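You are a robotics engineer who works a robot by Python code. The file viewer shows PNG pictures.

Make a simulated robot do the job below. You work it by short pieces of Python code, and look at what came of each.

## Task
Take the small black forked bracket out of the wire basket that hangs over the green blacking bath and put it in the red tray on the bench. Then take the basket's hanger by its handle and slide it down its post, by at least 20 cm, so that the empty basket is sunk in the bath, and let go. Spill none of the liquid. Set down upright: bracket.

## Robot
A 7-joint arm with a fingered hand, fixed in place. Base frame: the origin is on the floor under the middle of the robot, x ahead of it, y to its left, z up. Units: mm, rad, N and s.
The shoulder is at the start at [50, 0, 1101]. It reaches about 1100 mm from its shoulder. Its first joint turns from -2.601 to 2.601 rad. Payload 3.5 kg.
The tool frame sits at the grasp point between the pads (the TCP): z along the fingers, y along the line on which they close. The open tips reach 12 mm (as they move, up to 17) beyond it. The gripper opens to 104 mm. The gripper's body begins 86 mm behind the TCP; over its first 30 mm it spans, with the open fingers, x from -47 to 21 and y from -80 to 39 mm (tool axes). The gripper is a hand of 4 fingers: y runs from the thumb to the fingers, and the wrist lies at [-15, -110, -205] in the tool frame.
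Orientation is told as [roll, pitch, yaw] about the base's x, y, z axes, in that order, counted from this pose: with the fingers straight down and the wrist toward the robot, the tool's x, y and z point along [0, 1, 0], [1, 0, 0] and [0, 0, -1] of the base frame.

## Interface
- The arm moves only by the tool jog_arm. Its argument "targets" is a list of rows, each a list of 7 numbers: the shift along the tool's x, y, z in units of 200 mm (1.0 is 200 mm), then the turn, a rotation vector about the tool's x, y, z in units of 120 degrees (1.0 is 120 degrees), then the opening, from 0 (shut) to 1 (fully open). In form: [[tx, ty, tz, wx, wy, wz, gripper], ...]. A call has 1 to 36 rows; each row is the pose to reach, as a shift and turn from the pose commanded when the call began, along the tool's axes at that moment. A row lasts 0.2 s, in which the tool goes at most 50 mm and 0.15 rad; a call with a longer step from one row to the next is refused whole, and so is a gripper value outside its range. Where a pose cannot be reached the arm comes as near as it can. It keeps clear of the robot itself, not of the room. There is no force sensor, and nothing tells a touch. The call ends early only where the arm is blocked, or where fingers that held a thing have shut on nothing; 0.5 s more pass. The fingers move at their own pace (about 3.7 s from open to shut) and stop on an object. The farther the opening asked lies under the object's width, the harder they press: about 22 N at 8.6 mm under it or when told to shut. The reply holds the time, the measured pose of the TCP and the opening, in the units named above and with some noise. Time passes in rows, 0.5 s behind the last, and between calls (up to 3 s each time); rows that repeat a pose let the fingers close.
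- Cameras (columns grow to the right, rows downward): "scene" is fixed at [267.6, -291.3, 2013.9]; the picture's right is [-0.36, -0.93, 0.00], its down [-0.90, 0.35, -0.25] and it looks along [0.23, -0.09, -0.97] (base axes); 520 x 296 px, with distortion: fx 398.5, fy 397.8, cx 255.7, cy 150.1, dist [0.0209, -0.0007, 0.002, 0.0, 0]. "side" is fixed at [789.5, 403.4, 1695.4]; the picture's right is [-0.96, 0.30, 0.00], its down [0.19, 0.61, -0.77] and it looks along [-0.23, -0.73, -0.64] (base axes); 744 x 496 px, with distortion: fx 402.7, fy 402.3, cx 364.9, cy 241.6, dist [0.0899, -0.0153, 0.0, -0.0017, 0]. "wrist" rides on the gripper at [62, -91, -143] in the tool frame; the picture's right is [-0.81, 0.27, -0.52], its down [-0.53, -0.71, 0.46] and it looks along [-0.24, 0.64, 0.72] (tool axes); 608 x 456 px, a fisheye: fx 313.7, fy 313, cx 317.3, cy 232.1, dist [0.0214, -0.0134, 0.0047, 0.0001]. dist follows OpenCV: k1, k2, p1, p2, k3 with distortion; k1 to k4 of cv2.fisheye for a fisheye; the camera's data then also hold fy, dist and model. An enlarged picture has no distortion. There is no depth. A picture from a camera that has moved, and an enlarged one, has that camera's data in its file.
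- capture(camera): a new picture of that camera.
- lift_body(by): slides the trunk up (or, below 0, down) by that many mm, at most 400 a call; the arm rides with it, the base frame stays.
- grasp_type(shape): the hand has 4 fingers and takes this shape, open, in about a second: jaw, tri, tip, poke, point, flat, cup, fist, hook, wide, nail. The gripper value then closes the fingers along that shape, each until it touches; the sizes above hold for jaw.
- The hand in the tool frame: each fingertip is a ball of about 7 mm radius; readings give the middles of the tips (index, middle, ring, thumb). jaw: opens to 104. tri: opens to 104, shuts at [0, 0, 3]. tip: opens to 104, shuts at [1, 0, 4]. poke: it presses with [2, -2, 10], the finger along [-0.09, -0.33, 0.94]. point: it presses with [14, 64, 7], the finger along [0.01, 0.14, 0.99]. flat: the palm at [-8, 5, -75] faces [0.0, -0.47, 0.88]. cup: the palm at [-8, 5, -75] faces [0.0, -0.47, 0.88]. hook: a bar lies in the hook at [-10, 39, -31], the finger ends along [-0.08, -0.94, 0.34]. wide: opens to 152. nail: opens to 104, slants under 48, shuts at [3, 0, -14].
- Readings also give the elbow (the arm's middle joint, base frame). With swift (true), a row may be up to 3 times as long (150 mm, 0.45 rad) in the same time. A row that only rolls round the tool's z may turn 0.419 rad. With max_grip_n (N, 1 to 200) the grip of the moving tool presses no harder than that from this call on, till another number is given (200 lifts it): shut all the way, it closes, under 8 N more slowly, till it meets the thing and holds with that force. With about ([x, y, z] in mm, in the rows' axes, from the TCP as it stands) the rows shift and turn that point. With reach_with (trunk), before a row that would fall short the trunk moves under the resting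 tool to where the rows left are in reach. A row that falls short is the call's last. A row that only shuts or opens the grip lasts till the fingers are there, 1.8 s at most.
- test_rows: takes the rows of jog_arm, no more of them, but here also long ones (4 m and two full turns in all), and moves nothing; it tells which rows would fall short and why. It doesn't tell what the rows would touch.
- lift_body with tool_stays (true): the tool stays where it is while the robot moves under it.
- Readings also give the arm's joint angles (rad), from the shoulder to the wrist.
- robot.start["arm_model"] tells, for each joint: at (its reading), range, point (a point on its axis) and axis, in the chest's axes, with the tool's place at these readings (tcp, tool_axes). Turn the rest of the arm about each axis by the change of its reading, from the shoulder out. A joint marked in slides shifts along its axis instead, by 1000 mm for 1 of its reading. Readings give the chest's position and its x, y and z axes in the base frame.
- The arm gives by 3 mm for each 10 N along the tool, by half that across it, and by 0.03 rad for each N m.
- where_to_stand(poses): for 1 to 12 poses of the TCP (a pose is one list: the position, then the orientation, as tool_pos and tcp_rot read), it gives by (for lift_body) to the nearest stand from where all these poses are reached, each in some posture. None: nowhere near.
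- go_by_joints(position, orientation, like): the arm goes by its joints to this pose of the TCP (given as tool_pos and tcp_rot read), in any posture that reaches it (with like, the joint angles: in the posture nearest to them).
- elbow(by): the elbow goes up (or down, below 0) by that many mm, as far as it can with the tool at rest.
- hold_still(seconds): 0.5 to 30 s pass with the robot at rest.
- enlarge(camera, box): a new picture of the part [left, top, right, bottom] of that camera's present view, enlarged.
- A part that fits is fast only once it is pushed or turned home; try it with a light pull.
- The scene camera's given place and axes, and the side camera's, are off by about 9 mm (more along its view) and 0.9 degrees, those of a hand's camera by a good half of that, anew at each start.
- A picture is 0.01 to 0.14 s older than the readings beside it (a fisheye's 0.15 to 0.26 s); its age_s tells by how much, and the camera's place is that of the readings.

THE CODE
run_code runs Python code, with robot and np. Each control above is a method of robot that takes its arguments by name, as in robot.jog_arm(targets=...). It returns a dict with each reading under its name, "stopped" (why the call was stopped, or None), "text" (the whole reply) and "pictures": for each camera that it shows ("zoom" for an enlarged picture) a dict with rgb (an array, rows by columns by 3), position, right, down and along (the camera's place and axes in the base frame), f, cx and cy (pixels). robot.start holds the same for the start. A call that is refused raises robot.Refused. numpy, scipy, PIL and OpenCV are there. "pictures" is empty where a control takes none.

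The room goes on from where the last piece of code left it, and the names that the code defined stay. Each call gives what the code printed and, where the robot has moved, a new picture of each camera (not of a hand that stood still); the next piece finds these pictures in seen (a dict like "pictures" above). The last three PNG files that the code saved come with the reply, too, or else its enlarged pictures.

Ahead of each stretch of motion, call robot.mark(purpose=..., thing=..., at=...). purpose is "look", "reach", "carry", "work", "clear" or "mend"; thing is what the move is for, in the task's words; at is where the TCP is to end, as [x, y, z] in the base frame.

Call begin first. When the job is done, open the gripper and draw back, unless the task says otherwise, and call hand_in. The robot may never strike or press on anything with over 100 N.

Request:
begin()

```text
The code runs in /workdir/runs/start0.
clock: 0.0
tool_pos: [532.3, -190.7, 1274.4]
tcp_rot: [0.0, 0.001, 0.001]
gripper_width: 103.5
shape: jaw
fingertips: [[5.7, 58.0, 3.6], [-10.5, 58.5, 3.7], [-28.5, 60.1, 0.3], [0.6, -59.4, 2.2]]
joint angles: [0.506, 2.299, 0.087, 0.082, 0.298, -1.709, -0.375]
elbow: [359.2, -170.8, 1411.7]
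trunk travel left (down, up): [-586.0, 124.0]
chest position: [-1.3, 0.0, 1100.6]
chest axes: [[1.0, -0.0002, 0.0006], [0.0002, 1.0, -0.0001], [-0.0006, 0.0001, 1.0]]
at 0 s; pictures: scene, wrist, side
```

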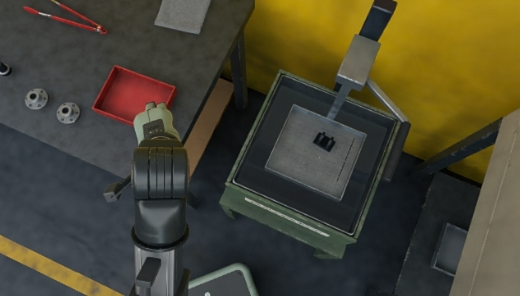

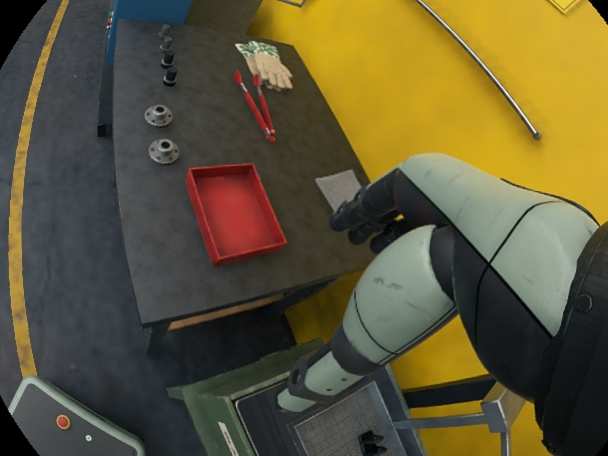

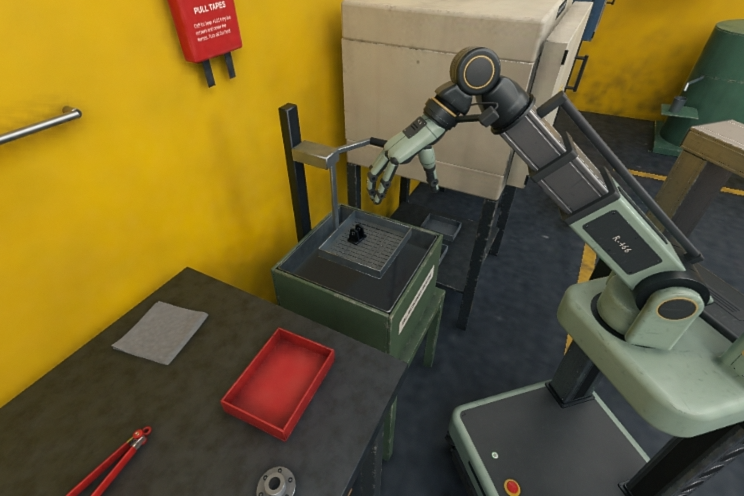

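```python
print(robot.start.keys())
print(robot.start['arm_model'])
from PIL import Image
def sv(p,n):
    Image.fromarray(p['rgb']).save(n)
Z={}
def enl(cam,box,name):
    r=robot.enlarge(camera=cam,box=box)
    p=r['pictures']['zoom']; Z[name]=p; sv(p,name+'.png')
    print(name,{k:(v if k!='rgb' else v.shape) for k,v in p.items()})
    return p
enl('scene',[290,110,360,170],'s1')
enl('side',[320,200,400,270],'d1')
enl('side',[260,90,440,290],'d2')
for c,p in robot.start['pictures'].items(): print(c,{k:(v if k!='rgb' else v.shape) for k,v in p.items()})
```

```text
dict_keys(['stopped', 'text', 'clock', 'tool_pos', 'tcp_rot', 'gripper_width', 'shape', 'fingertips', 'joint angles', 'elbow', 'trunk travel left (down, up)', 'chest position', 'chest axes', 'pictures', 'arm_model'])
{'at': [0.50667, 2.29825, 0.08762, 0.08203, 0.29915, -1.7092, -0.37437], 'range': [[-2.56563, 2.56563], [0.66323, 2.40855], [0.0, 0.24435], [0.0, 0.24435], [-2.86234, 2.86234], [-2.00713, 2.00713], [-3.00197, 3.00197]], 'point': [[50.5, -0.1, -129.4], [50.6, -0.1, 0.6], [290.9, -133.4, 245.0], [357.5, -170.4, 312.8], [357.5, -170.4, 312.8], [422.9, -206.6, 379.2], [461.9, -206.6, 327.3]], 'axis': [[-0.0006, 0.0001, -1.0], [-0.4853, -0.8744, 0.0002], [0.6534, -0.3625, 0.6646], [0.6534, -0.3625, 0.6646], [0.6534, -0.3625, 0.6646], [-0.2925, -0.9306, -0.22], [0.6014, -0.0001, -0.799]], 'slides': [False, False, True, True, False, False, False], 'tcp': [533.2, -191.6, 174.0], 'tool_axes': [[0.0003, 1.0, 0.0001], [1.0, -0.0003, -0.0005], [-0.0005, 0.0001, -1.0]]}
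s1 {'position': array([ 267.6, -291.3, 2013.9]), 'right': array([-0.3631, -0.9318,  0.    ]), 'down': array([-0.903 ,  0.3518, -0.2467]), 'along': array([ 0.2299, -0.0896, -0.9691]), 'f': 1958.3, 'cx': -80.3, 'cy': 197.3, 'age_s': 0.048, 'rgb': (295, 520, 3)}
d1 {'position': array([ 789.5,  403.4, 1695.4]), 'right': array([-0.9554,  0.2954,  0.    ]), 'down': array([ 0.1887,  0.6104, -0.7693]), 'along': array([-0.2272, -0.735 , -0.6389]), 'f': 2879.5, 'cx': 406.9, 'cy': 297.3, 'age_s': 0.024, 'rgb': (500, 744, 3)}
d2 {'position': array([ 789.5,  403.4, 1695.4]), 'right': array([-0.9554,  0.2954,  0.    ]), 'down': array([ 0.1887,  0.6104, -0.7693]), 'along': array([-0.2272, -0.735 , -0.6389]), 'f': 1016.4, 'cx': 408.7, 'cy': 378.2, 'age_s': 0.024, 'rgb': (500, 744, 3)}
scene {'position': array([ 267.6, -291.3, 2013.9]), 'right': array([-0.3631, -0.9318,  0.    ]), 'down': array([-0.903 ,  0.3518, -0.2467]), 'along': array([ 0.2299, -0.0896, -0.9691]), 'f': 398.5, 'cx': 255.7, 'cy': 150.1, 'fy': 397.8, 'dist': array([ 0.0209, -0.0007,  0.002 ,  0.    ,  0.    ]), 'model': 'radial', 'age_s': 0.048, 'rgb': (296, 520, 3)}
wrist {'position': array([ 440.4, -130.3, 1418. ]), 'right': array([ 0.2751, -0.8105,  0.5172]), 'down': array([-0.7133, -0.5328, -0.4554]), 'along': array([ 0.6446, -0.2435, -0.7247]), 'f': 313.7, 'cx': 317.3, 'cy': 232.1, 'fy': 313.0, 'dist': array([ 0.0214, -0.0134,  0.0047,  0.0001]), 'model': 'fisheye', 'age_s': 0.179, 'rgb': (456, 608, 3)}
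side {'position': array([ 789.5,  403.4, 1695.4]), 'right': array([-0.9554,  0.2954,  0.    ]), 'down': array([ 0.1887,  0.6104, -0.7693]), 'along': array([-0.2272, -0.735 , -0.6389]), 'f': 402.7, 'cx': 364.9, 'cy': 241.6, 'fy': 402.3, 'dist': array([ 0.0899, -0.0153,  0.    , -0.0017,  0.    ]), 'model': 'radial', 'age_s': 0.024, 'rgb': (496, 744, 3)}
at 0 s; pictures: s1.png, d1.png, d2.png
```

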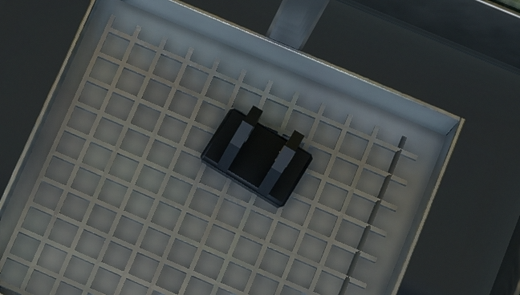

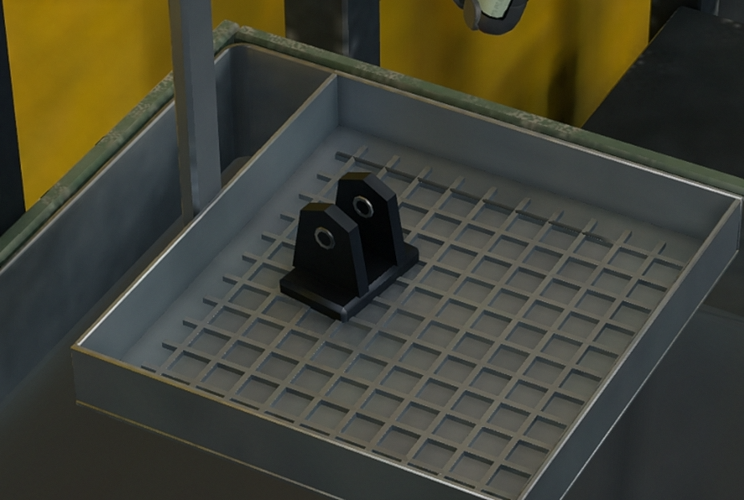

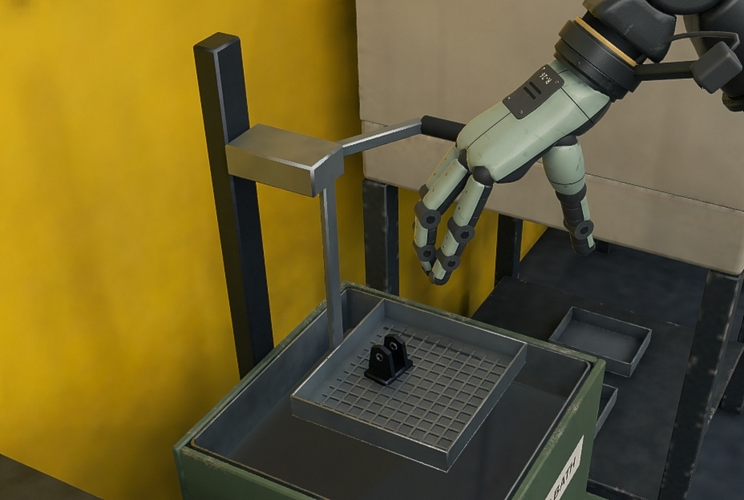

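```python
enl('scene',[300,0,440,200],'s2')
enl('scene',[355,90,425,190],'s3')
enl('scene',[80,55,190,135],'s4')
```

```text
s2 {'position': array([ 267.6, -291.3, 2013.9]), 'right': array([-0.3631, -0.9318,  0.    ]), 'down': array([-0.903 ,  0.3518, -0.2467]), 'along': array([ 0.2299, -0.0896, -0.9691]), 'f': 587.8, 'cx': 128.1, 'cy': 221.5, 'age_s': 0.048, 'rgb': (295, 520, 3)}
s3 {'position': array([ 267.6, -291.3, 2013.9]), 'right': array([-0.3631, -0.9318,  0.    ]), 'down': array([-0.903 ,  0.3518, -0.2467]), 'along': array([ 0.2299, -0.0896, -0.9691]), 'f': 1176.6, 'cx': -135.5, 'cy': 177.6, 'age_s': 0.048, 'rgb': (295, 520, 3)}
s4 {'position': array([ 267.6, -291.3, 2013.9]), 'right': array([-0.3631, -0.9318,  0.    ]), 'down': array([-0.903 ,  0.3518, -0.2467]), 'along': array([ 0.2299, -0.0896, -0.9691]), 'f': 1469.2, 'cx': 703.6, 'cy': 351.1, 'age_s': 0.048, 'rgb': (295, 520, 3)}
at 0 s; pictures: s2.png, s3.png, s4.png
```

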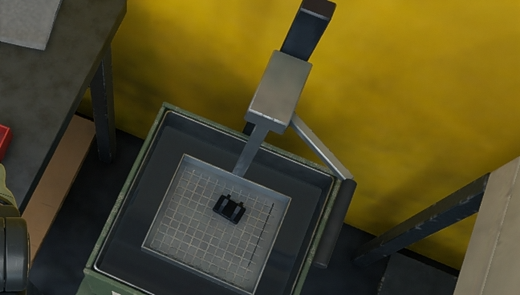

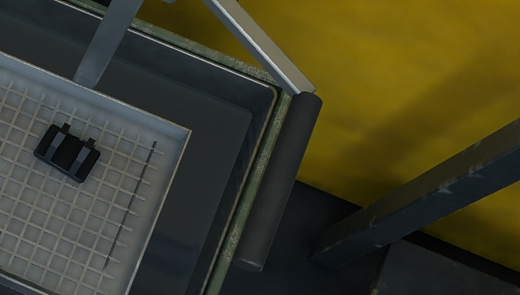

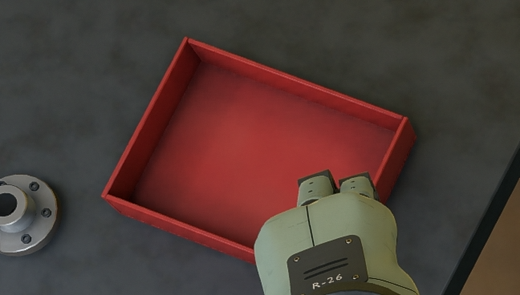

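```python
enl('side',[205,315,345,450],'d3')
enl('scene',[220,60,410,250],'s5')
enl('wrist',[280,340,540,456],'w1')
```

```text
d3 {'position': array([ 789.5,  403.4, 1695.4]), 'right': array([-0.9554,  0.2954,  0.    ]), 'down': array([ 0.1887,  0.6104, -0.7693]), 'along': array([-0.2272, -0.735 , -0.6389]), 'f': 1528.3, 'cx': 706.5, 'cy': -274.0, 'age_s': 0.024, 'rgb': (500, 744, 3)}
s5 {'position': array([ 267.6, -291.3, 2013.9]), 'right': array([-0.3631, -0.9318,  0.    ]), 'down': array([-0.903 ,  0.3518, -0.2467]), 'along': array([ 0.2299, -0.0896, -0.9691]), 'f': 619.3, 'cx': 168.1, 'cy': 140.2, 'age_s': 0.048, 'rgb': (295, 520, 3)}
w1 {'position': array([ 440.4, -130.3, 1418. ]), 'right': array([ 0.2751, -0.8105,  0.5172]), 'down': array([-0.7133, -0.5328, -0.4554]), 'along': array([ 0.6446, -0.2435, -0.7247]), 'f': 494.9, 'cx': 70.8, 'cy': -55.8, 'age_s': 0.179, 'rgb': (608, 608, 3)}
at 0 s; pictures: d3.png, s5.png, w1.png
```

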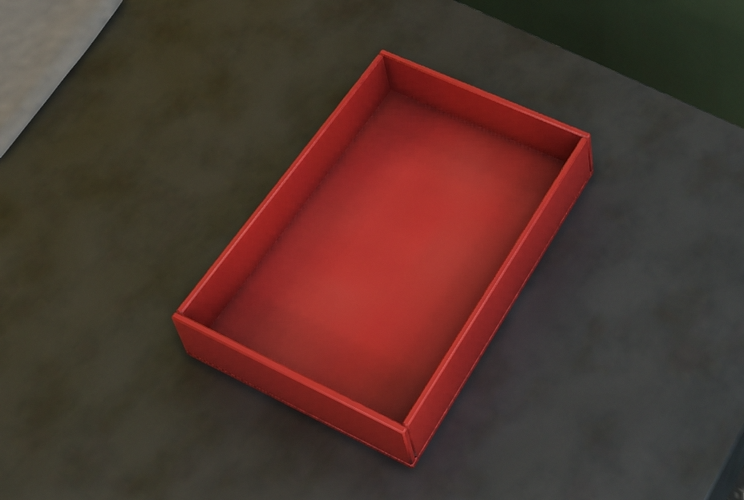

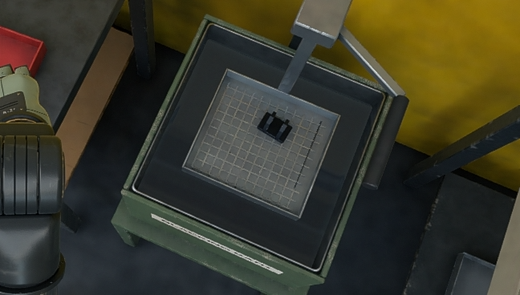

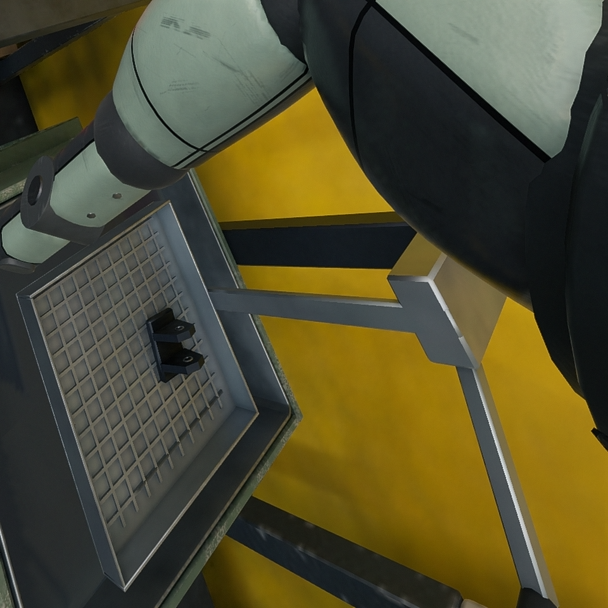

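```python
import cv2
def ray(p,u,v):
    if 'dist' in p:
        K=np.array([[p['f'],0,p['cx']],[0,p['fy'],p['cy']],[0,0,1]])
        pt=np.array([[[u,v]]],float)
        if p['model']=='fisheye': x,y=cv2.fisheye.undistortPoints(pt,K,np.array(p['dist'])).ravel()
        else: x,y=cv2.undistortPoints(pt,K,np.array(p['dist'])).ravel()
    else:
        x=(u-p['cx'])/p['f'];y=(v-p['cy'])/p['f']
    d=x*p['right']+y*p['down']+p['along']
    return np.array(p['position'],float),d/np.linalg.norm(d)
def tri(*obs):
    A=np.zeros((3,3));b=np.zeros(3);R=[]
    for n,u,v in obs:
        o,d=ray(Z[n] if isinstance(n,str) else n,u,v);M=np.eye(3)-np.outer(d,d);A+=M;b+=M@o;R.append((o,M))
    X=np.linalg.solve(A,b)
    return X.round(1),[round(float(np.linalg.norm(M@(X-o))),1) for o,M in R]
def atz(n,u,v,z):
    o,d=ray(Z[n] if isinstance(n,str) else n,u,v);return (o+d*(z-o[2])/d[2]).round(1)
for c,p in robot.start['pictures'].items(): Z[c+'0']=p
pts={
'bask far-left (x+,y+)':[('s5',227,69),('d1',76,347),('w1',168,201)],
'bask far-right (x+,y-)':[('s5',340,116),('s1',463,119),('d1',335,72),('w1',258,414)],
'bask near-right':[('s5',300,219),('d1',742,197),('w1',125,589)],
'bask near-left':[('s5',182,167),('d2',447,455),('w1',29,296)],
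'tray far-left':[('s4',187,38),('d3',175,316),('wrist0',254,163)],
'tray far-right':[('s4',408,117),('d3',383,51),('wrist0',287,243)],
'tray near-left':[('s4',103,196),('d3',407,430),('wrist0',187,168)],
'tray near-right':[('d3',590,134),('wrist0',214,262)],
'handle start':[('s3',308,96),('d2',424,124),('w1',538,596)],
'bracket base near-left':[('s1',201,158),('d1',344,314)],
'bracket base near-right':[('s1',281,205),('d1',418,252)],
'bracket base far-left':[('s1',232,110),('d1',280,283)],
'ear L top':[('s1',248,124),('d1',319,206),('w1',193,329)],
'ear R top':[('s1',290,147),('d1',358,175),('w1',205,361)],
'bath far-right':[('s5',393,91),('d2',346,283),('w1',302,417)],
'bath far-left':[('s5',207,15),('d2',175,447)],
'bath near-right':[('s5',326,279),('d2',605,360)],
'post top':[('s2',318,6),('d2',217,40)],
}
for k,o in pts.items(): print(k,*tri(*o))
```

```text
bask far-left (x+,y+) [ 642.2 -559.9  868.1] [9.9, 2.5, 8.1]
bask far-right (x+,y-) [ 472.1 -727.4  866.7] [8.2, 7.1, 5.1, 10.7]
bask near-right [ 320.5 -575.4  865. ] [10.6, 1.2, 9.5]
bask near-left [ 490.9 -406.7  863.3] [9.2, 1.4, 8.5]
tray far-left [934.1 -96.6 924.3] [10.8, 4.0, 10.4]
tray far-right [ 802.2 -242.4  922.2] [9.0, 2.7, 8.2]
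tray near-left [824.3   4.5 923.4] [8.1, 2.0, 6.8]
tray near-right [ 693.4 -141.1  920.8] [1.1, 1.1]
handle start [ 420.4 -727.6 1123.9] [7.2, 0.7, 7.9]
bracket base near-left [ 511.6 -575.6  837.8] [5.8, 5.8]
bracket base near-right [ 465.5 -609.7  837.6] [5.4, 5.4]
bracket base far-left [ 533.7 -606.4  837.3] [6.0, 6.0]
ear L top [ 518.3 -599.1  889.6] [13.3, 3.5, 10.8]
ear R top [ 495.2 -616.6  891.1] [12.9, 3.8, 11.6]
bath far-right [ 494.  -876.4  803.7] [10.2, 3.6, 9.9]
bath far-left [ 791.3 -585.5  793.2] [6.3, 6.3]
bath near-right [ 191.2 -587.3  795.7] [1.2, 1.2]
post top [ 658.7 -746.6 1249.1] [4.7, 4.7]
at 0 s; pictures: none, as the robot has not moved
```

```python
enl('side',[355,140,455,215],'d4')
enl('wrist',[345,415,400,456],'w2')
enl('wrist',[170,150,300,280],'w3')
```

```text
d4 {'position': array([ 789.5,  403.4, 1695.4]), 'right': array([-0.9554,  0.2954,  0.    ]), 'down': array([ 0.1887,  0.6104, -0.7693]), 'along': array([-0.2272, -0.735 , -0.6389]), 'f': 2701.4, 'cx': 103.9, 'cy': 678.3, 'age_s': 0.024, 'rgb': (500, 744, 3)}
w2 {'position': array([ 440.4, -130.3, 1418. ]), 'right': array([ 0.2751, -0.8105,  0.5172]), 'down': array([-0.7133, -0.5328, -0.4554]), 'along': array([ 0.6446, -0.2435, -0.7247]), 'f': 2268.1, 'cx': -178.5, 'cy': -1445.7, 'age_s': 0.179, 'rgb': (608, 608, 3)}
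w3 {'position': array([ 440.4, -130.3, 1418. ]), 'right': array([ 0.2751, -0.8105,  0.5172]), 'down': array([-0.7133, -0.5328, -0.4554]), 'along': array([ 0.6446, -0.2435, -0.7247]), 'f': 1316.1, 'cx': 680.7, 'cy': 384.9, 'age_s': 0.179, 'rgb': (608, 608, 3)}
at 0 s; pictures: d4.png, w2.png, w3.png
```

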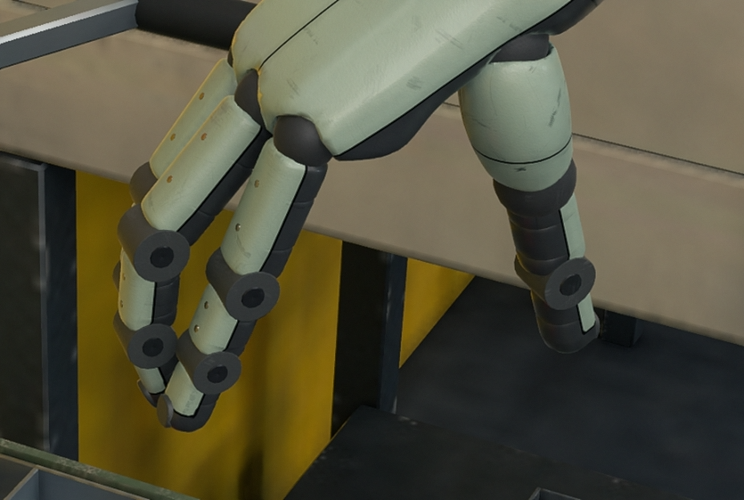

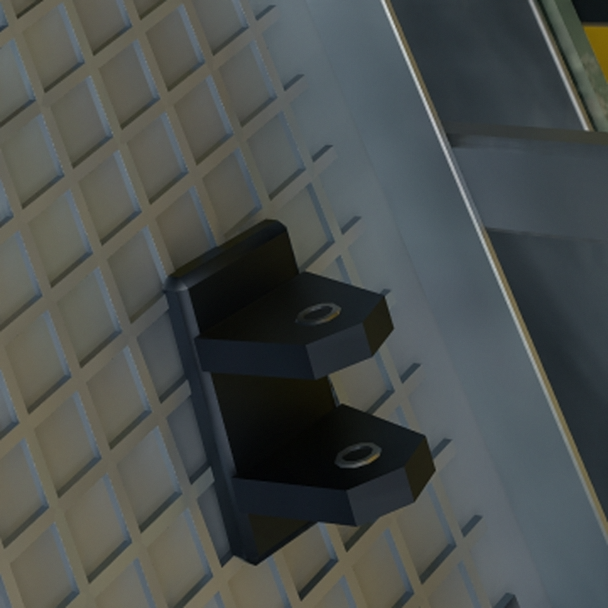

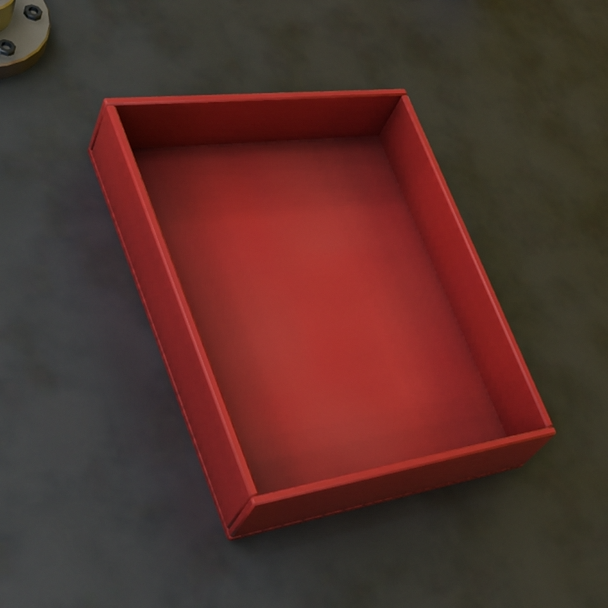

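```python
from scipy.optimize import least_squares
from scipy.spatial.transform import Rotation as Rot
R0=np.array([[0,1,0],[1,0,0],[0,0,-1]],float).T
def Rof(rpy): return Rot.from_euler('xyz',rpy).as_matrix()@R0
def rpyof(R): return Rot.from_matrix(R@R0.T).as_euler('xyz')
def camof(n): return 'wrist' if n.startswith('w') else ('side' if n.startswith('d') or n.startswith('side') else 'scene')
pts={
'bFL':[('s5',227,69),('d1',76,347),('w1',168,201)],
'bFR':[('s1',463,119),('d1',335,72),('w1',258,414)],
'bNR':[('s5',300,219),('d1',743,197),('w1',125,589)],
'bNL':[('s5',182,167),('d2',447,455),('w1',29,296)],
'tFL':[('s4',187,38),('d3',174,317),('w3',405,91)],
'tFR':[('s4',408,117),('d3',383,51),('w3',555,431)],
'tNL':[('s4',103,196),('d3',408,430),('w3',105,100)],
'tNR':[('d3',590,134),('w3',252,501)],
'tNRb':[('d3',593,174),('w3',230,539)],
'tNLb':[('d3',412,466),('w3',90,151)],
'hstart':[('s3',308,96),('d2',424,124),('w1',538,596)],
'brNL':[('s1',202,157),('d1',344,310),('w2',177,283)],
'brNR':[('s1',281,204),('d1',417,250),('w2',254,560)],
'brFL':[('s1',232,110),('d1',281,281),('w2',281,222)],
'holeL':[('d1',324,238),('w2',318,314)],
'holeR':[('d1',363,206),('w2',357,455)],
'earL_nl':[('d1',324,211),('w2',379,354),('s1',243,120)],
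'bathFR':[('s5',393,91),('d2',346,283),('w1',302,417)],
'bathFL':[('s5',207,15),('d2',175,447)],
'bathNR':[('s5',326,279),('d2',605,360)],
'thumb':[('d4',570,328),('wrist0',291,399)],
'index':[('d4',188,410)],
}
s=robot.start
Rt=Rof(s['tcp_rot']);P=np.array(s['tool_pos'])
known={'thumb':(P+Rt@np.array(s['fingertips'][3]),2.),'index':(P+Rt@np.array(s['fingertips'][0]),2.)}
level=[['bFL','bFR','bNR','bNL'],['tFL','tFR','tNL','tNR'],['bathFR','bathFL','bathNR']]
cams=['scene','side','wrist']
CORR={c:np.zeros(6) for c in cams}
def cray(n,u,v,C=None):
    C=CORR if C is None else C
    p=Z[n];o,d=ray(p,u,v);c=C[camof(n)]
    B=np.array([p['right'],p['down'],p['along']]).T
    return o+B@c[:3], B@Rot.from_rotvec(c[3:]).apply(B.T@d)
def BA(pts,known,level,skip=()):
    names=[k for k in pts if k not in skip]
    x0=[np.zeros(18)]+[known[k][0] if k in known else tri(*pts[k])[0] for k in names]
    def f(x,ret=False):
        C={c:x[6*i:6*i+6] for i,c in enumerate(cams)}
        X={k:x[18+3*i:21+3*i] for i,k in enumerate(names)}
        r=[];E={}
        for c in cams:
            sc=0.55 if c=='wrist' else 1
            r+=list(C[c]/(np.array([4.5,4.5,7,.009,.009,.009])*sc))
        for k in names:
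            E[k]=[]
            for n,u,v in pts[k]:
                o,d=cray(n,u,v,C);e=X[k]-o;dist=np.linalg.norm(e);e=e-d*(e@d)
                sig=max(1.2*dist/Z[n]['f'],0.8)
                if k in known: sig=max(sig,2)
                r+=list(e/sig);E[k].append(round(float(np.linalg.norm(e)),1))
            if k in known: r+=list((X[k]-known[k][0])/known[k][1])
        for L in level:
            z=np.array([X[k][2] for k in L]);r+=list((z-z.mean())/1.)
        return (C,X,E) if ret else np.array(r)
    sol=least_squares(f,np.concatenate(x0),loss='soft_l1',x_scale='jac')
    return f(sol.x,True)
C,X,E=BA(pts,known,level,skip=['earL_nl'])
CORR=C
for c in C: print(c,C[c].round(4))
for k in X: print(k,X[k].round(1),E[k])
def ctri(*obs):
    A=np.zeros((3,3));b=np.zeros(3);R=[]
    for n,u,v in obs:
        o,d=cray(n,u,v);M=np.eye(3)-np.outer(d,d);A+=M;b+=M@o;R.append((o,M))
    X=np.linalg.solve(A,b)
    return X.round(1),[round(float(np.linalg.norm(M@(X-o))),1) for o,M in R]
def catz(n,u,v,z):
    o,d=cray(n,u,v);return (o+d*(z-o[2])/d[2]).round(1)
enl('side',[343,219,371,247],'d5');enl('scene',[308,127,340,155],'s6')
```

```text
scene [-2.3815 -0.0695 -0.6621  0.0139 -0.0026 -0.0043]
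side [-4.6729e+00  1.2558e+00  6.3050e-01 -1.9000e-03 -2.4000e-03  1.0000e-03]
wrist [-3.1022e+00 -1.3539e+00  2.9847e+00  7.0000e-04 -4.4000e-03 -1.0000e-04]
bFL [ 652.6 -560.9  863.2] [0.9, 0.3, 0.8]
bFR [ 485.3 -728.9  863. ] [0.2, 0.2, 1.7]
bNR [ 330.3 -574.2  863.1] [1.7, 0.1, 1.0]
bNL [ 500.3 -404.7  862.8] [0.4, 1.0, 0.8]
tFL [944.3 -93.9 920.9] [0.5, 0.4, 0.5]
tFR [ 811.9 -240.4  920.8] [0.7, 0.7, 0.1]
tNL [833.3   5.7 921.7] [0.7, 0.6, 0.3]
tNR [ 701.7 -139.9  921.4] [0.5, 0.5]
tNRb [ 702.3 -140.9  880. ] [0.4, 0.4]
tNLb [835.3   5.4 882.2] [0.4, 0.5]
hstart [ 429.5 -730.9 1118.6] [0.4, 2.9, 1.6]
brNL [ 525.5 -574.5  841.6] [0.3, 0.6, 0.6]
brNR [ 479.8 -608.8  840.8] [0.3, 0.4, 0.7]
brFL [ 547.5 -604.5  841.2] [0.7, 0.3, 0.4]
holeL [ 528.2 -597.7  867.5] [0.1, 0.1]
holeR [ 504.6 -614.   868.3] [0.3, 0.2]
bathFR [ 504.7 -879.4  797. ] [1.7, 1.9, 2.7]
bathFL [ 804.9 -583.7  797.1] [1.0, 0.4]
bathNR [ 205.  -584.9  796.9] [5.8, 2.0]
thumb [ 471.5 -191.7 1272.6] [0.3, 2.3]
index [ 590.  -185.3 1271.4] [0.8]
d5 {'position': array([ 789.5,  403.4, 1695.4]), 'right': array([-0.9554,  0.2954,  0.    ]), 'down': array([ 0.1887,  0.6104, -0.7693]), 'along': array([-0.2272, -0.735 , -0.6389]), 'f': 6497.3, 'cx': 498.9, 'cy': 388.6, 'age_s': 0.024, 'rgb': (500, 744, 3)}
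s6 {'position': array([ 267.6, -291.3, 2013.9]), 'right': array([-0.3631, -0.9318,  0.    ]), 'down': array([-0.903 ,  0.3518, -0.2467]), 'along': array([ 0.2299, -0.0896, -0.9691]), 'f': 4185.0, 'cx': -457.3, 'cy': 243.5, 'age_s': 0.048, 'rgb': (295, 520, 3)}
at 0 s; pictures: d5.png, s6.png
```

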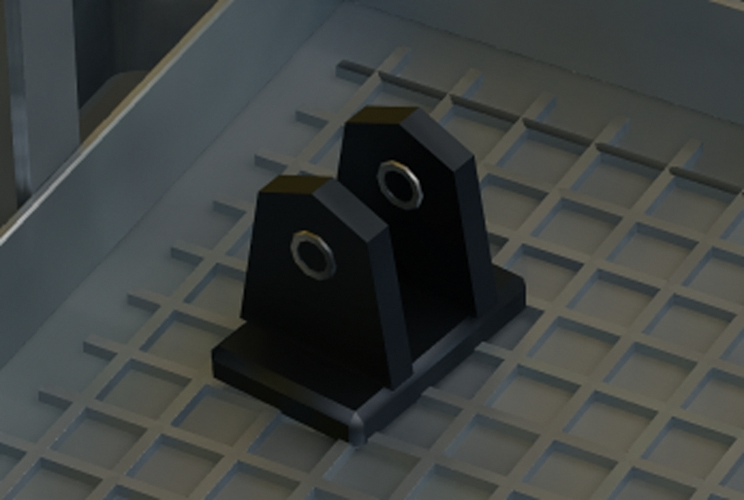

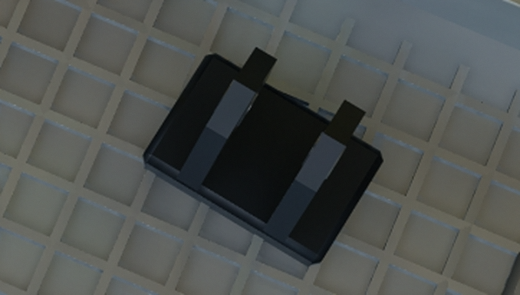

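```python
Q={
'earL apex L':[('d5',312,195),('s6',233,79),('w2',386,295)],
'earL apex R':[('d5',333,177),('s6',254,93),('w2',394,328)],
'earL apex L2':[('d5',312,195),('s6',233,79),('w2',364,322)],
'earL apex R2':[('d5',333,177),('s6',254,93),('w2',373,356)],
'earR apex L':[('d5',401,124),('s6',322,134),('w2',405,464)],
'earR apex R':[('d5',419,109),('s6',345,147),('w2',415,501)],
'earL sh near L':[('d5',366,241),('s6',206,127),('w2',306,343)],
'earL sh near R':[('d5',388,225),('s6',227,140),('w2',314,379)],
'earR sh near L':[('d5',456,172),('s6',296,180),('w2',346,488)],
'earR sh near R':[('d5',474,155),('s6',317,193),('w2',356,525)],
'base NL top':[('d5',356,414),('s6',148,155),('w2',184,286)],
'base NL bot':[('d5',357,445),('w2',165,285)],
'basket FL bottom':[('d1',76,401)],
'rod bottom':[('d1',205,213),('s1',285,45)],
'slider front top L':[('d2',312,167),('s2',247,111),('w1',429,278)],
'slider front top R':[('d2',343,147),('s2',289,126),('w1',476,369)],
'slider front bot L':[('d2',313,197),('w1',388,277)],
'slider back top L':[('d2',226,146),('s2',273,50)],
'post top':[('s2',318,6),('d2',217,40)],
}
for k,o in Q.items():
    if len(o)>1: print(k,*ctri(*o))
for z in (1110,1118,1125):
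    print(z,catz('s3',308,98,z),catz('s3',248,264,z),catz('s3',292,100,z),catz('s3',323,103,z))
print(catz('d1',76,401,835),catz('d1',76,401,830))
enl('side',[335,125,395,165],'d6');enl('wrist',[440,400,560,456],'w4'); enl('scene',[350,60,430,190],'s7')
```

```text
earL apex L [ 530.2 -595.9  887.7] [2.9, 2.7, 5.2]
earL apex R [ 524.5 -599.8  887.7] [2.6, 2.9, 5.1]
earL apex L2 [ 528.2 -596.7  884.1] [0.3, 0.5, 0.8]
earL apex R2 [ 522.4 -600.6  884.3] [0.2, 0.6, 0.6]
earR apex L [ 504.6 -613.5  884.3] [0.2, 0.5, 0.6]
earR apex R [ 499.  -618.5  883.3] [0.2, 0.6, 0.7]
earL sh near L [ 519.8 -585.6  878.1] [0.4, 0.6, 0.3]
earL sh near R [ 514.  -589.7  877.7] [0.4, 0.5, 0.2]
earR sh near L [ 496.2 -603.   877.5] [0.3, 0.3, 0.4]
earR sh near R [ 490.6 -607.2  877.4] [0.2, 0.5, 0.2]
base NL top [ 525.6 -575.6  842. ] [0.3, 0.4, 0.1]
base NL bot [ 525.2 -577.6  832.1] [0.2, 0.2]
rod bottom [ 571.8 -649.9  852.5] [0.7, 0.7]
slider front top L [ 593.9 -620.  1140.4] [1.7, 1.3, 0.4]
slider front top R [ 546.3 -674.1 1133.9] [1.2, 0.2, 1.2]
slider front bot L [ 595.3 -627.4 1099.9] [0.5, 0.5]
slider back top L [ 679.5 -705.9 1138.7] [0.4, 0.4]
post top [ 670.3 -746.6 1249.6] [0.5, 0.5]
1110 [ 429.8 -734.8 1110. ] [ 323.8 -629.6 1110. ] [ 432.9 -721.9 1110. ] [ 421.6 -744.2 1110. ]
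1118 [ 428.3 -730.8 1118. ] [ 323.3 -626.6 1118. ] [ 431.4 -718.1 1118. ] [ 420.2 -740.2 1118. ]
1125 [ 427.1 -727.4 1125. ] [ 322.9 -624.  1125. ] [ 430.2 -714.7 1125. ] [ 419.  -736.6 1125. ]
[ 655.4 -557.8  835. ] [ 654.6 -563.4  830. ]
d6 {'position': array([ 789.5,  403.4, 1695.4]), 'right': array([-0.9554,  0.2954,  0.    ]), 'down': array([ 0.1887,  0.6104, -0.7693]), 'along': array([-0.2272, -0.735 , -0.6389]), 'f': 5011.2, 'cx': 369.9, 'cy': 1446.2, 'age_s': 0.024, 'rgb': (500, 744, 3)}
w4 {'position': array([ 440.4, -130.3, 1418. ]), 'right': array([ 0.2751, -0.8105,  0.5172]), 'down': array([-0.7133, -0.5328, -0.4554]), 'along': array([ 0.6446, -0.2435, -0.7247]), 'f': 766.7, 'cx': -350.2, 'cy': -379.0, 'age_s': 0.179, 'rgb': (608, 608, 3)}
s7 {'position': array([ 267.6, -291.3, 2013.9]), 'right': array([-0.3631, -0.9318,  0.    ]), 'down': array([-0.903 ,  0.3518, -0.2467]), 'along': array([ 0.2299, -0.0896, -0.9691]), 'f': 904.5, 'cx': -44.0, 'cy': 204.8, 'age_s': 0.048, 'rgb': (295, 520, 3)}
at 0 s; pictures: d6.png, w4.png, s7.png
```

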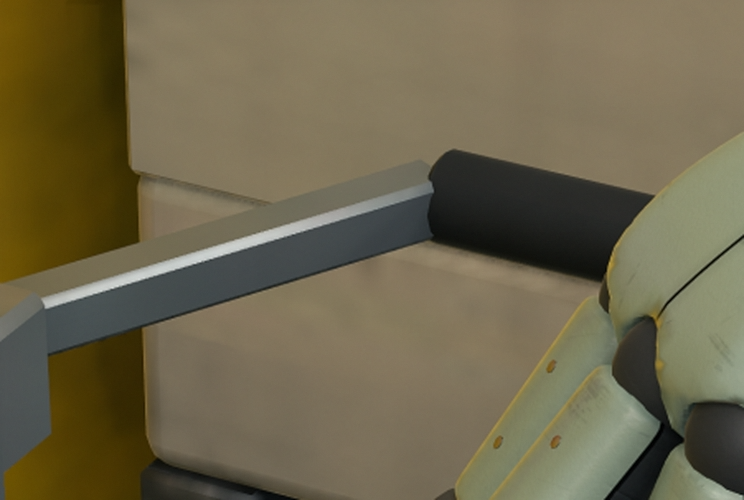

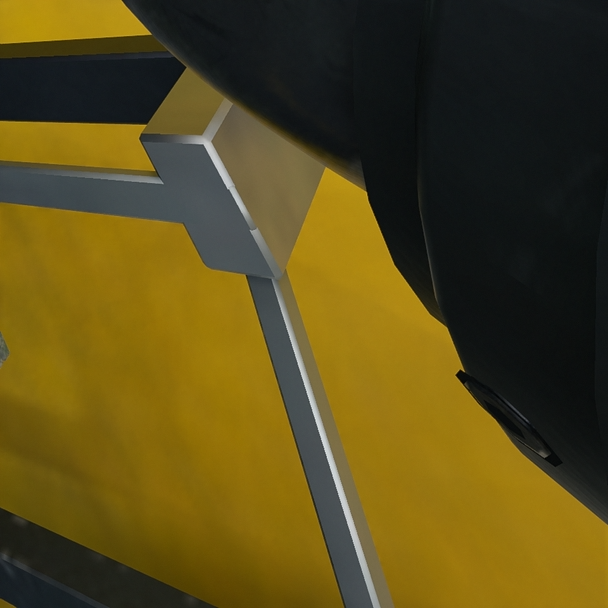

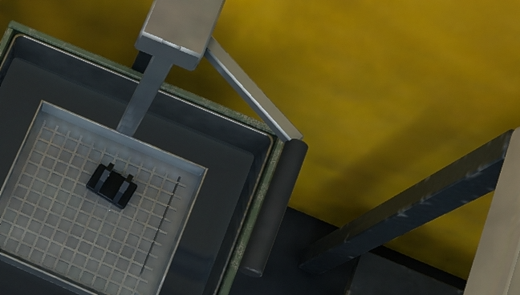

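```python
from scipy.interpolate import CubicSpline, PchipInterpolator
CMD={'p':np.array(s['tool_pos'],float),'R':Rof([0,0,0])}
def rows_for(poses):
    out=[]
    for p,R,g in poses:
        t=CMD['R'].T@(np.array(p)-CMD['p'])/200
        w=Rot.from_matrix(CMD['R'].T@R).as_rotvec()/np.radians(120)
        out.append([float(a) for a in list(t)+list(w)+[g]])
    return out
LAST={}
def show(r):
    for k in ['stopped','clock','tool_pos','tcp_rot','gripper_width','fingertips','joint angles','chest position']: print(k,r.get(k))
def go(poses,**kw):
    r=robot.jog_arm(targets=rows_for(poses),**kw)
    if r['stopped'] is None:
        CMD['p']=np.array(poses[-1][0],float);CMD['R']=poses[-1][1]
    else: print(r['text'])
    LAST['r']=r;show(r);print('cmd',CMD['p'].round(1),rpyof(CMD['R']).round(3))
    return r
U=np.array([np.cos(np.radians(-45.2)),np.sin(np.radians(-45.2)),0]);V=np.array([-U[1],U[0],0]);EZ=np.array([0,0,1.])
BC=np.array([492.1,-567.2,0])
def loc(p): d=np.array(p)-BC;return np.array([d@U,d@V,d[2]])
def dbox(q,lo,hi): return np.linalg.norm(np.maximum(np.maximum(np.array(lo)-q,q-np.array(hi)),0))
def dseg(q,a,b):
    a=np.array(a,float);b=np.array(b,float);t=np.clip((q-a)@(b-a)/((b-a)@(b-a)),0,1);return np.linalg.norm(q-a-t*(b-a))
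def obst(q,dz=0):
    return {'rod':dbox(q,[108,-10,835+dz],[122,10,1110+dz]),'slider':dbox(q,[108,-38,1098+dz],[235,38,1140+dz]),'post':dbox(q,[230,-22,0],[275,22,1252]),
    'harm':dseg(q,[125,-30,1118+dz],[72,-160,1118+dz])-13,'handle':dseg(q,[72,-161,1118+dz],[-78,-161,1118+dz])-13}
def body(p,R):
    S=[('cam',[66,-102,-155],30),('camstrut',[25,-95,-165],18),('wrist',[-15,-110,-205],60),('flange',[-15,-65,-145],42),('palm',[-12,-25,-105],42),('palm2',[-12,15,-85],40),('knuck',[-12,45,-50],38),('fing',[-12,55,-15],28),('thumb',[0,-55,-45],20),('thumbtip',[0,-55,0],10)]
    out=[(n,p+R@np.array(c,float),r) for n,c,r in S]
    w=p+R@np.array([-15,-110,-205.]);sh=np.array([50,0,1101.]);d=(sh-w)/np.linalg.norm(sh-w)
    out+=[('fore',w+d*k,60) for k in (60,120,180,240)]
    return out
def clear(poses,dz=0,skip=()):
    best={}
    for i,(p,R,g) in enumerate(poses):
        for n,c,r in body(np.array(p),R):
            for o,d in obst(loc(c),dz).items():
                if o in skip: continue
                if d-r<best.get(o,(1e9,))[0]: best[o]=(round(d-r),n,i)
    print(best)
def sm(t): t=np.clip(t,0,1);return t*t*(3-2*t)
def trap(t,a=0.25):
    t=np.clip(t,0,1);vm=1/(1-a)
    return np.where(t<a,vm*t*t/(2*a),np.where(t>1-a,1-vm*(1-t)**2/(2*a),vm*(t-a/2)))
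def bez(Pn,t):
    Pn=[np.array(p,float) for p in Pn]
    while len(Pn)>1: Pn=[a*(1-t)+b*t for a,b in zip(Pn[:-1],Pn[1:])]
    return Pn[0]
def arcpath(ctrl,N,a=0.3):
    T=np.linspace(0,1,400);Pp=np.array([bez(ctrl,t) for t in T]);L=np.r_[0,np.cumsum(np.linalg.norm(np.diff(Pp,axis=0),axis=1))]
    ss=trap(np.arange(1,N+1)/N,a)*L[-1]
    return np.array([np.interp(ss,L,Pp[:,k]) for k in range(3)]).T
def steps(poses):
    pp=[(CMD['p'],CMD['R'],0)]+list(poses)
    print('max step',max(np.linalg.norm(np.array(a[0])-b[0]) for a,b in zip(pp[:-1],pp[1:])).round(1),max(Rot.from_matrix(a[1].T@b[1]).magnitude() for a,b in zip(pp[:-1],pp[1:])))
BR=np.array([513.6,-607.4,0]);yawB=np.radians(36.5-180)
RB=Rof([0,0,yawB])
pre=BR+RB[:,0]*2+EZ*925
N=30
Pp=arcpath([CMD['p'],[490,-400,1250],pre-U*70+V*20+EZ*130,pre],N)
P1=[(Pp[i],Rof([0,0,yawB*float(trap((i+1)/23,0.2))]),1-0.3*float(sm((i+1)/20))) for i in range(N)]
steps(P1);clear(P1);clear([(pre-EZ*60,RB,0)])
print(robot.test_rows(targets=rows_for(P1+[(pre-EZ*30,RB,.7),(pre-EZ*60,RB,.7)]))['text'])
print(robot.where_to_stand(poses=[list(pre-EZ*60)+[0,0,yawB],[823,-67,918,0,0,-2.306],[375,-679,1118,0,0,-2.36],[375,-679,880,0,0,-2.36]])['text'])
```

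```text
max step 27.2 0.13611671068542774
{'rod': (29, 'palm', 29), 'slider': (13, 'cam', 27), 'post': (88, 'cam', 29), 'harm': (70, 'cam', 26), 'handle': (89, 'knuck', 20)}
{'rod': (29, 'palm', 0), 'slider': (30, 'wrist', 0), 'post': (88, 'cam', 0), 'harm': (84, 'wrist', 0), 'handle': (162, 'palm2', 0)}
every row is in reach
fingertips at the last pose, as now bent (base frame): [[472.0, -649.0, 862.0], [461.0, -636.0, 861.0], [451.0, -622.0, 865.0], [562.0, -575.0, 863.0]]
by: None
at 0 s; pictures: scene, wrist, side
```

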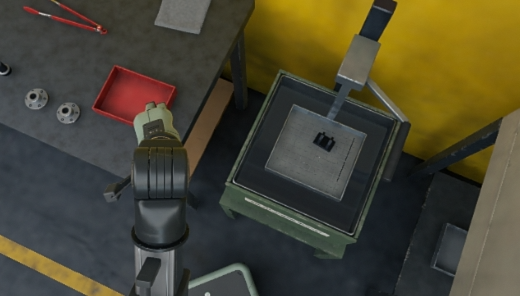

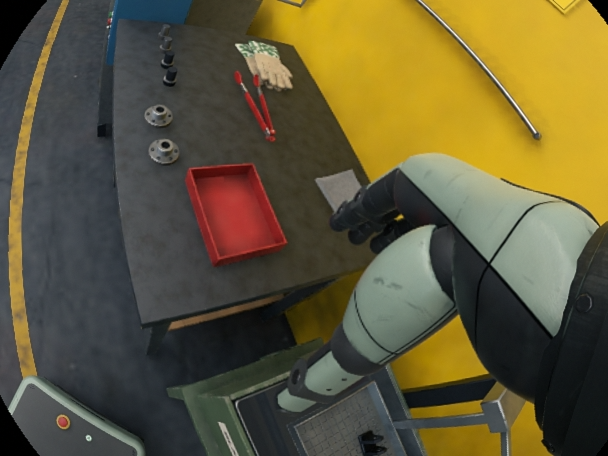

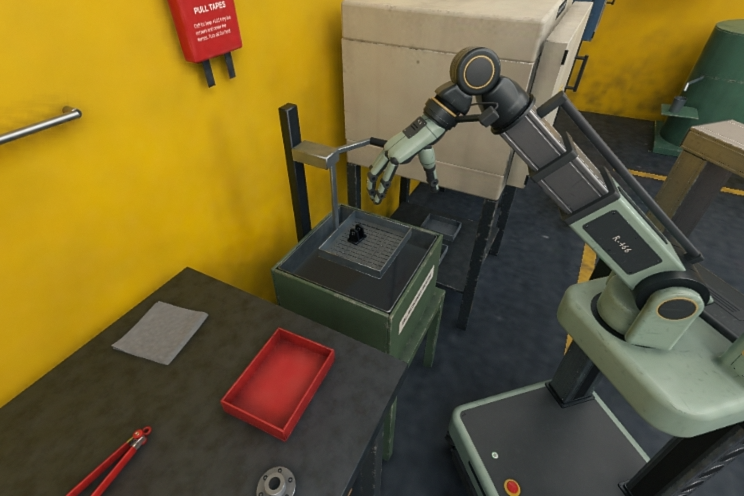

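```python
AM=s['arm_model'];q0=np.array(AM['at']);RG=np.array(AM['range'])
def fk(q,chest=np.array([-1.3,0,1100.6])):
    R=np.eye(3);t=np.zeros(3)
    for i in range(7):
        a=np.array(AM['axis'][i]);a=a/np.linalg.norm(a);p=np.array(AM['point'][i]);d=q[i]-q0[i]
        if AM['slides'][i]: Ri=np.eye(3);ti=a*d*1000
        else: Ri=Rot.from_rotvec(a*d).as_matrix();ti=p-Ri@p
        t=R@ti+t;R=R@Ri
    return R@np.array(AM['tcp'])+t+chest,R@np.array(AM['tool_axes']).T
def ik(p,R,q,chest=np.array([-1.3,0,1100.6])):
    def f(x):
        pp,RR=fk(x,chest);return np.r_[pp-p,300*Rot.from_matrix(RR.T@R).as_rotvec(),100*(x[2]-x[3])]
    so=least_squares(f,q);return so.x
def trace(poses,q,every=3,chest=np.array([-1.3,0,1100.6])):
    for i,(p,R,g) in enumerate(poses):
        q=ik(np.array(p,float),R,q,chest)
        if i%every==0 or i==len(poses)-1: print(i,np.round(p),q.round(2),'OUT' if ((q<RG[:,0])|(q>RG[:,1])).any() else '')
    return q
q=trace(P1+[(pre-EZ*60,RB,0)],q0)
for pose in [list(pre-EZ*60)+[0,0,yawB],[823,-67,918,0,0,-2.306],[823,-67,918,0,0,-1.7],[823,-67,990,0,0,-1.7],[823,-67,918,0,0,-0.735],[375,-679,1180,0,0,-2.36],[375,-679,1118,0,0,-2.36],[375,-679,880,0,0,-2.36]]:
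    print(np.round(pose,2),robot.where_to_stand(poses=[[float(a) for a in pose]])['text'],ik(np.array(pose[:3]),Rof(pose[3:]),q).round(2))
```

```text
0 [ 532. -192. 1274.] [ 0.5   2.3   0.08  0.08  0.29 -1.71 -0.36] 
3 [ 528. -214. 1271.] [ 0.5   2.3   0.08  0.08  0.16 -1.67 -0.2 ] 
6 [ 519. -262. 1259.] [ 0.51  2.28  0.08  0.08 -0.08 -1.63  0.1 ] 
9 [ 507. -331. 1230.] [ 0.56  2.2   0.08  0.08 -0.29 -1.61  0.39] 
12 [ 499. -399. 1187.] [ 0.6   2.09  0.09  0.09 -0.47 -1.62  0.72] 
15 [ 494. -461. 1133.] [ 0.65  1.96  0.11  0.11 -0.6  -1.68  1.06] 
18 [ 494. -515. 1073.] [ 0.7   1.83  0.14  0.14 -0.66 -1.78  1.41] 
21 [ 499. -562. 1008.] [ 0.74  1.73  0.16  0.16 -0.65 -1.8   1.62] 
24 [ 507. -592.  958.] [ 0.76  1.65  0.17  0.17 -0.65 -1.74  1.66] 
27 [ 513. -606.  930.] [ 0.77  1.62  0.18  0.18 -0.64 -1.7   1.67] 
30 [ 515. -609.  865.] [ 0.77  1.53  0.18  0.18 -0.64 -1.64  1.72] 
[ 514.79 -609.01  865.      0.      0.     -2.5 ] by: 0.0 [ 0.77  1.53  0.18  0.18 -0.64 -1.64  1.72]
[823.   -67.   918.     0.     0.    -2.31] by: None [-0.03  1.6   0.22  0.22 -0.5  -2.02  2.21]
[823.  -67.  918.    0.    0.   -1.7] by: 0.0 [-0.06  1.6   0.19  0.19 -0.64 -1.71  1.7 ]
[823.  -67.  990.    0.    0.   -1.7] by: 0.0 [-0.06  1.69  0.19  0.19 -0.65 -1.78  1.65]
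[ 8.23e+02 -6.70e+01  9.18e+02  0.00e+00  0.00e+00 -7.40e-01] by: 0.0 [ 0.01  1.6   0.14  0.14 -0.46 -1.13  0.83]
[ 375.   -679.   1180.      0.      0.     -2.36] by: 100.0 [ 0.98  1.95  0.18  0.18 -0.64 -1.76  1.19]
[ 375.   -679.   1118.      0.      0.     -2.36] by: 100.0 [ 0.98  1.87  0.17  0.17 -0.64 -1.7   1.24]
[ 375.   -679.    880.      0.      0.     -2.36] by: 0.0 [ 0.98  1.55  0.15  0.15 -0.64 -1.44  1.43]
at 0 s; pictures: scene, wrist, side
```

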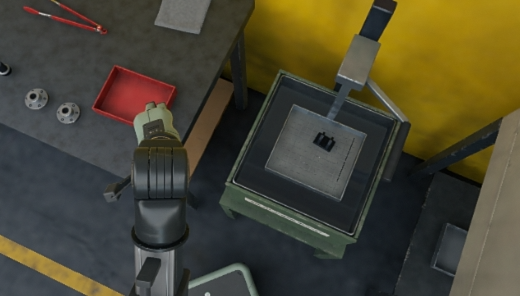

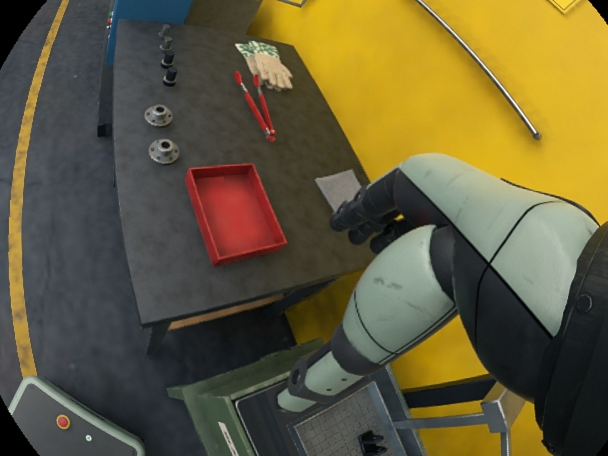

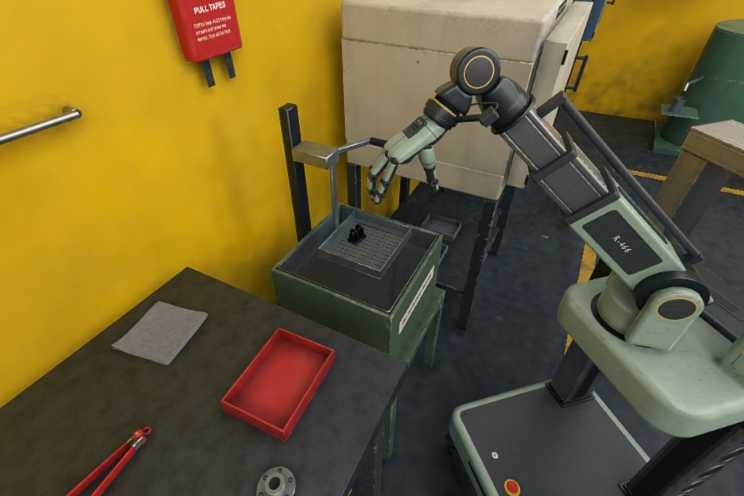

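```python
pre=BR+RB[:,0]*(2-12)+EZ*912
N=30
Pp=arcpath([CMD['p'],[490,-400,1240],pre-U*75+V*22+EZ*130,pre],N)
P1=[(Pp[i],Rof([0,0,yawB*float(trap((i+1)/24,0.2))]),1-0.3*float(sm((i+1)/20))) for i in range(N)]
steps(P1);clear(P1)
t=robot.test_rows(targets=rows_for(P1))['text'];print(t)
if 'every row is in reach' in t:
    robot.mark(purpose='reach',thing='small black forked bracket',at=[515,-609,866])
    show(robot.grasp_type(shape='tri'))
    go(P1)
    enl('side',[320,190,400,270],'d7');enl('scene',[290,110,360,170],'s8')
```

```text
max step 27.2 0.1304451810735352
{'rod': (40, 'cam', 29), 'slider': (17, 'cam', 25), 'post': (100, 'cam', 29), 'harm': (77, 'cam', 26), 'handle': (94, 'knuck', 20)}
every row is in reach
fingertips at the last pose, as now bent (base frame): [[465.0, -640.0, 909.0], [454.0, -626.0, 908.0], [444.0, -613.0, 912.0], [555.0, -565.0, 910.0]]
stopped None
clock 0.9
tool_pos [532.6, -190.8, 1274.1]
tcp_rot [0.0, -0.001, 0.001]
gripper_width 102.0
fingertips [[9.2, 57.4, 2.2], [-8.4, 59.4, 3.9], [-25.0, -6.8, -50.2], [0.6, -59.4, 2.2]]
joint angles [0.508, 2.297, 0.087, 0.082, 0.3, -1.709, -0.375]
chest position [-1.3, 0.0, 1100.6]
stopped None
clock 7.8
tool_pos [508.0, -599.9, 910.5]
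tcp_rot [-0.002, 0.001, -2.508]
gripper_width 74.7
fingertips [[9.2, 43.2, 3.9], [-8.8, 43.4, 3.5], [-25.0, -7.1, -53.8], [-0.4, -43.9, 3.3]]
joint angles [0.771, 1.593, 0.178, 0.173, -0.639, -1.688, 1.688]
chest position [-0.4, -1.6, 1100.1]
cmd [ 507.7 -599.4  912. ] [ 0.     0.    -2.505]
d7 {'position': array([ 789.5,  403.4, 1695.4]), 'right': array([-0.9554,  0.2954,  0.    ]), 'down': array([ 0.1887,  0.6104, -0.7693]), 'along': array([-0.2272, -0.735 , -0.6389]), 'f': 2518.9, 'cx': 402.4, 'cy': 322.7, 'age_s': 0.028, 'rgb': (500, 744, 3)}
s8 {'position': array([ 267.6, -291.3, 2013.9]), 'right': array([-0.3631, -0.9318,  0.    ]), 'down': array([-0.903 ,  0.3518, -0.2467]), 'along': array([ 0.2299, -0.0896, -0.9691]), 'f': 1958.3, 'cx': -80.3, 'cy': 197.3, 'age_s': 0.051, 'rgb': (295, 520, 3)}
at 8 s; pictures: scene, wrist, side, d7.png, s8.png
```

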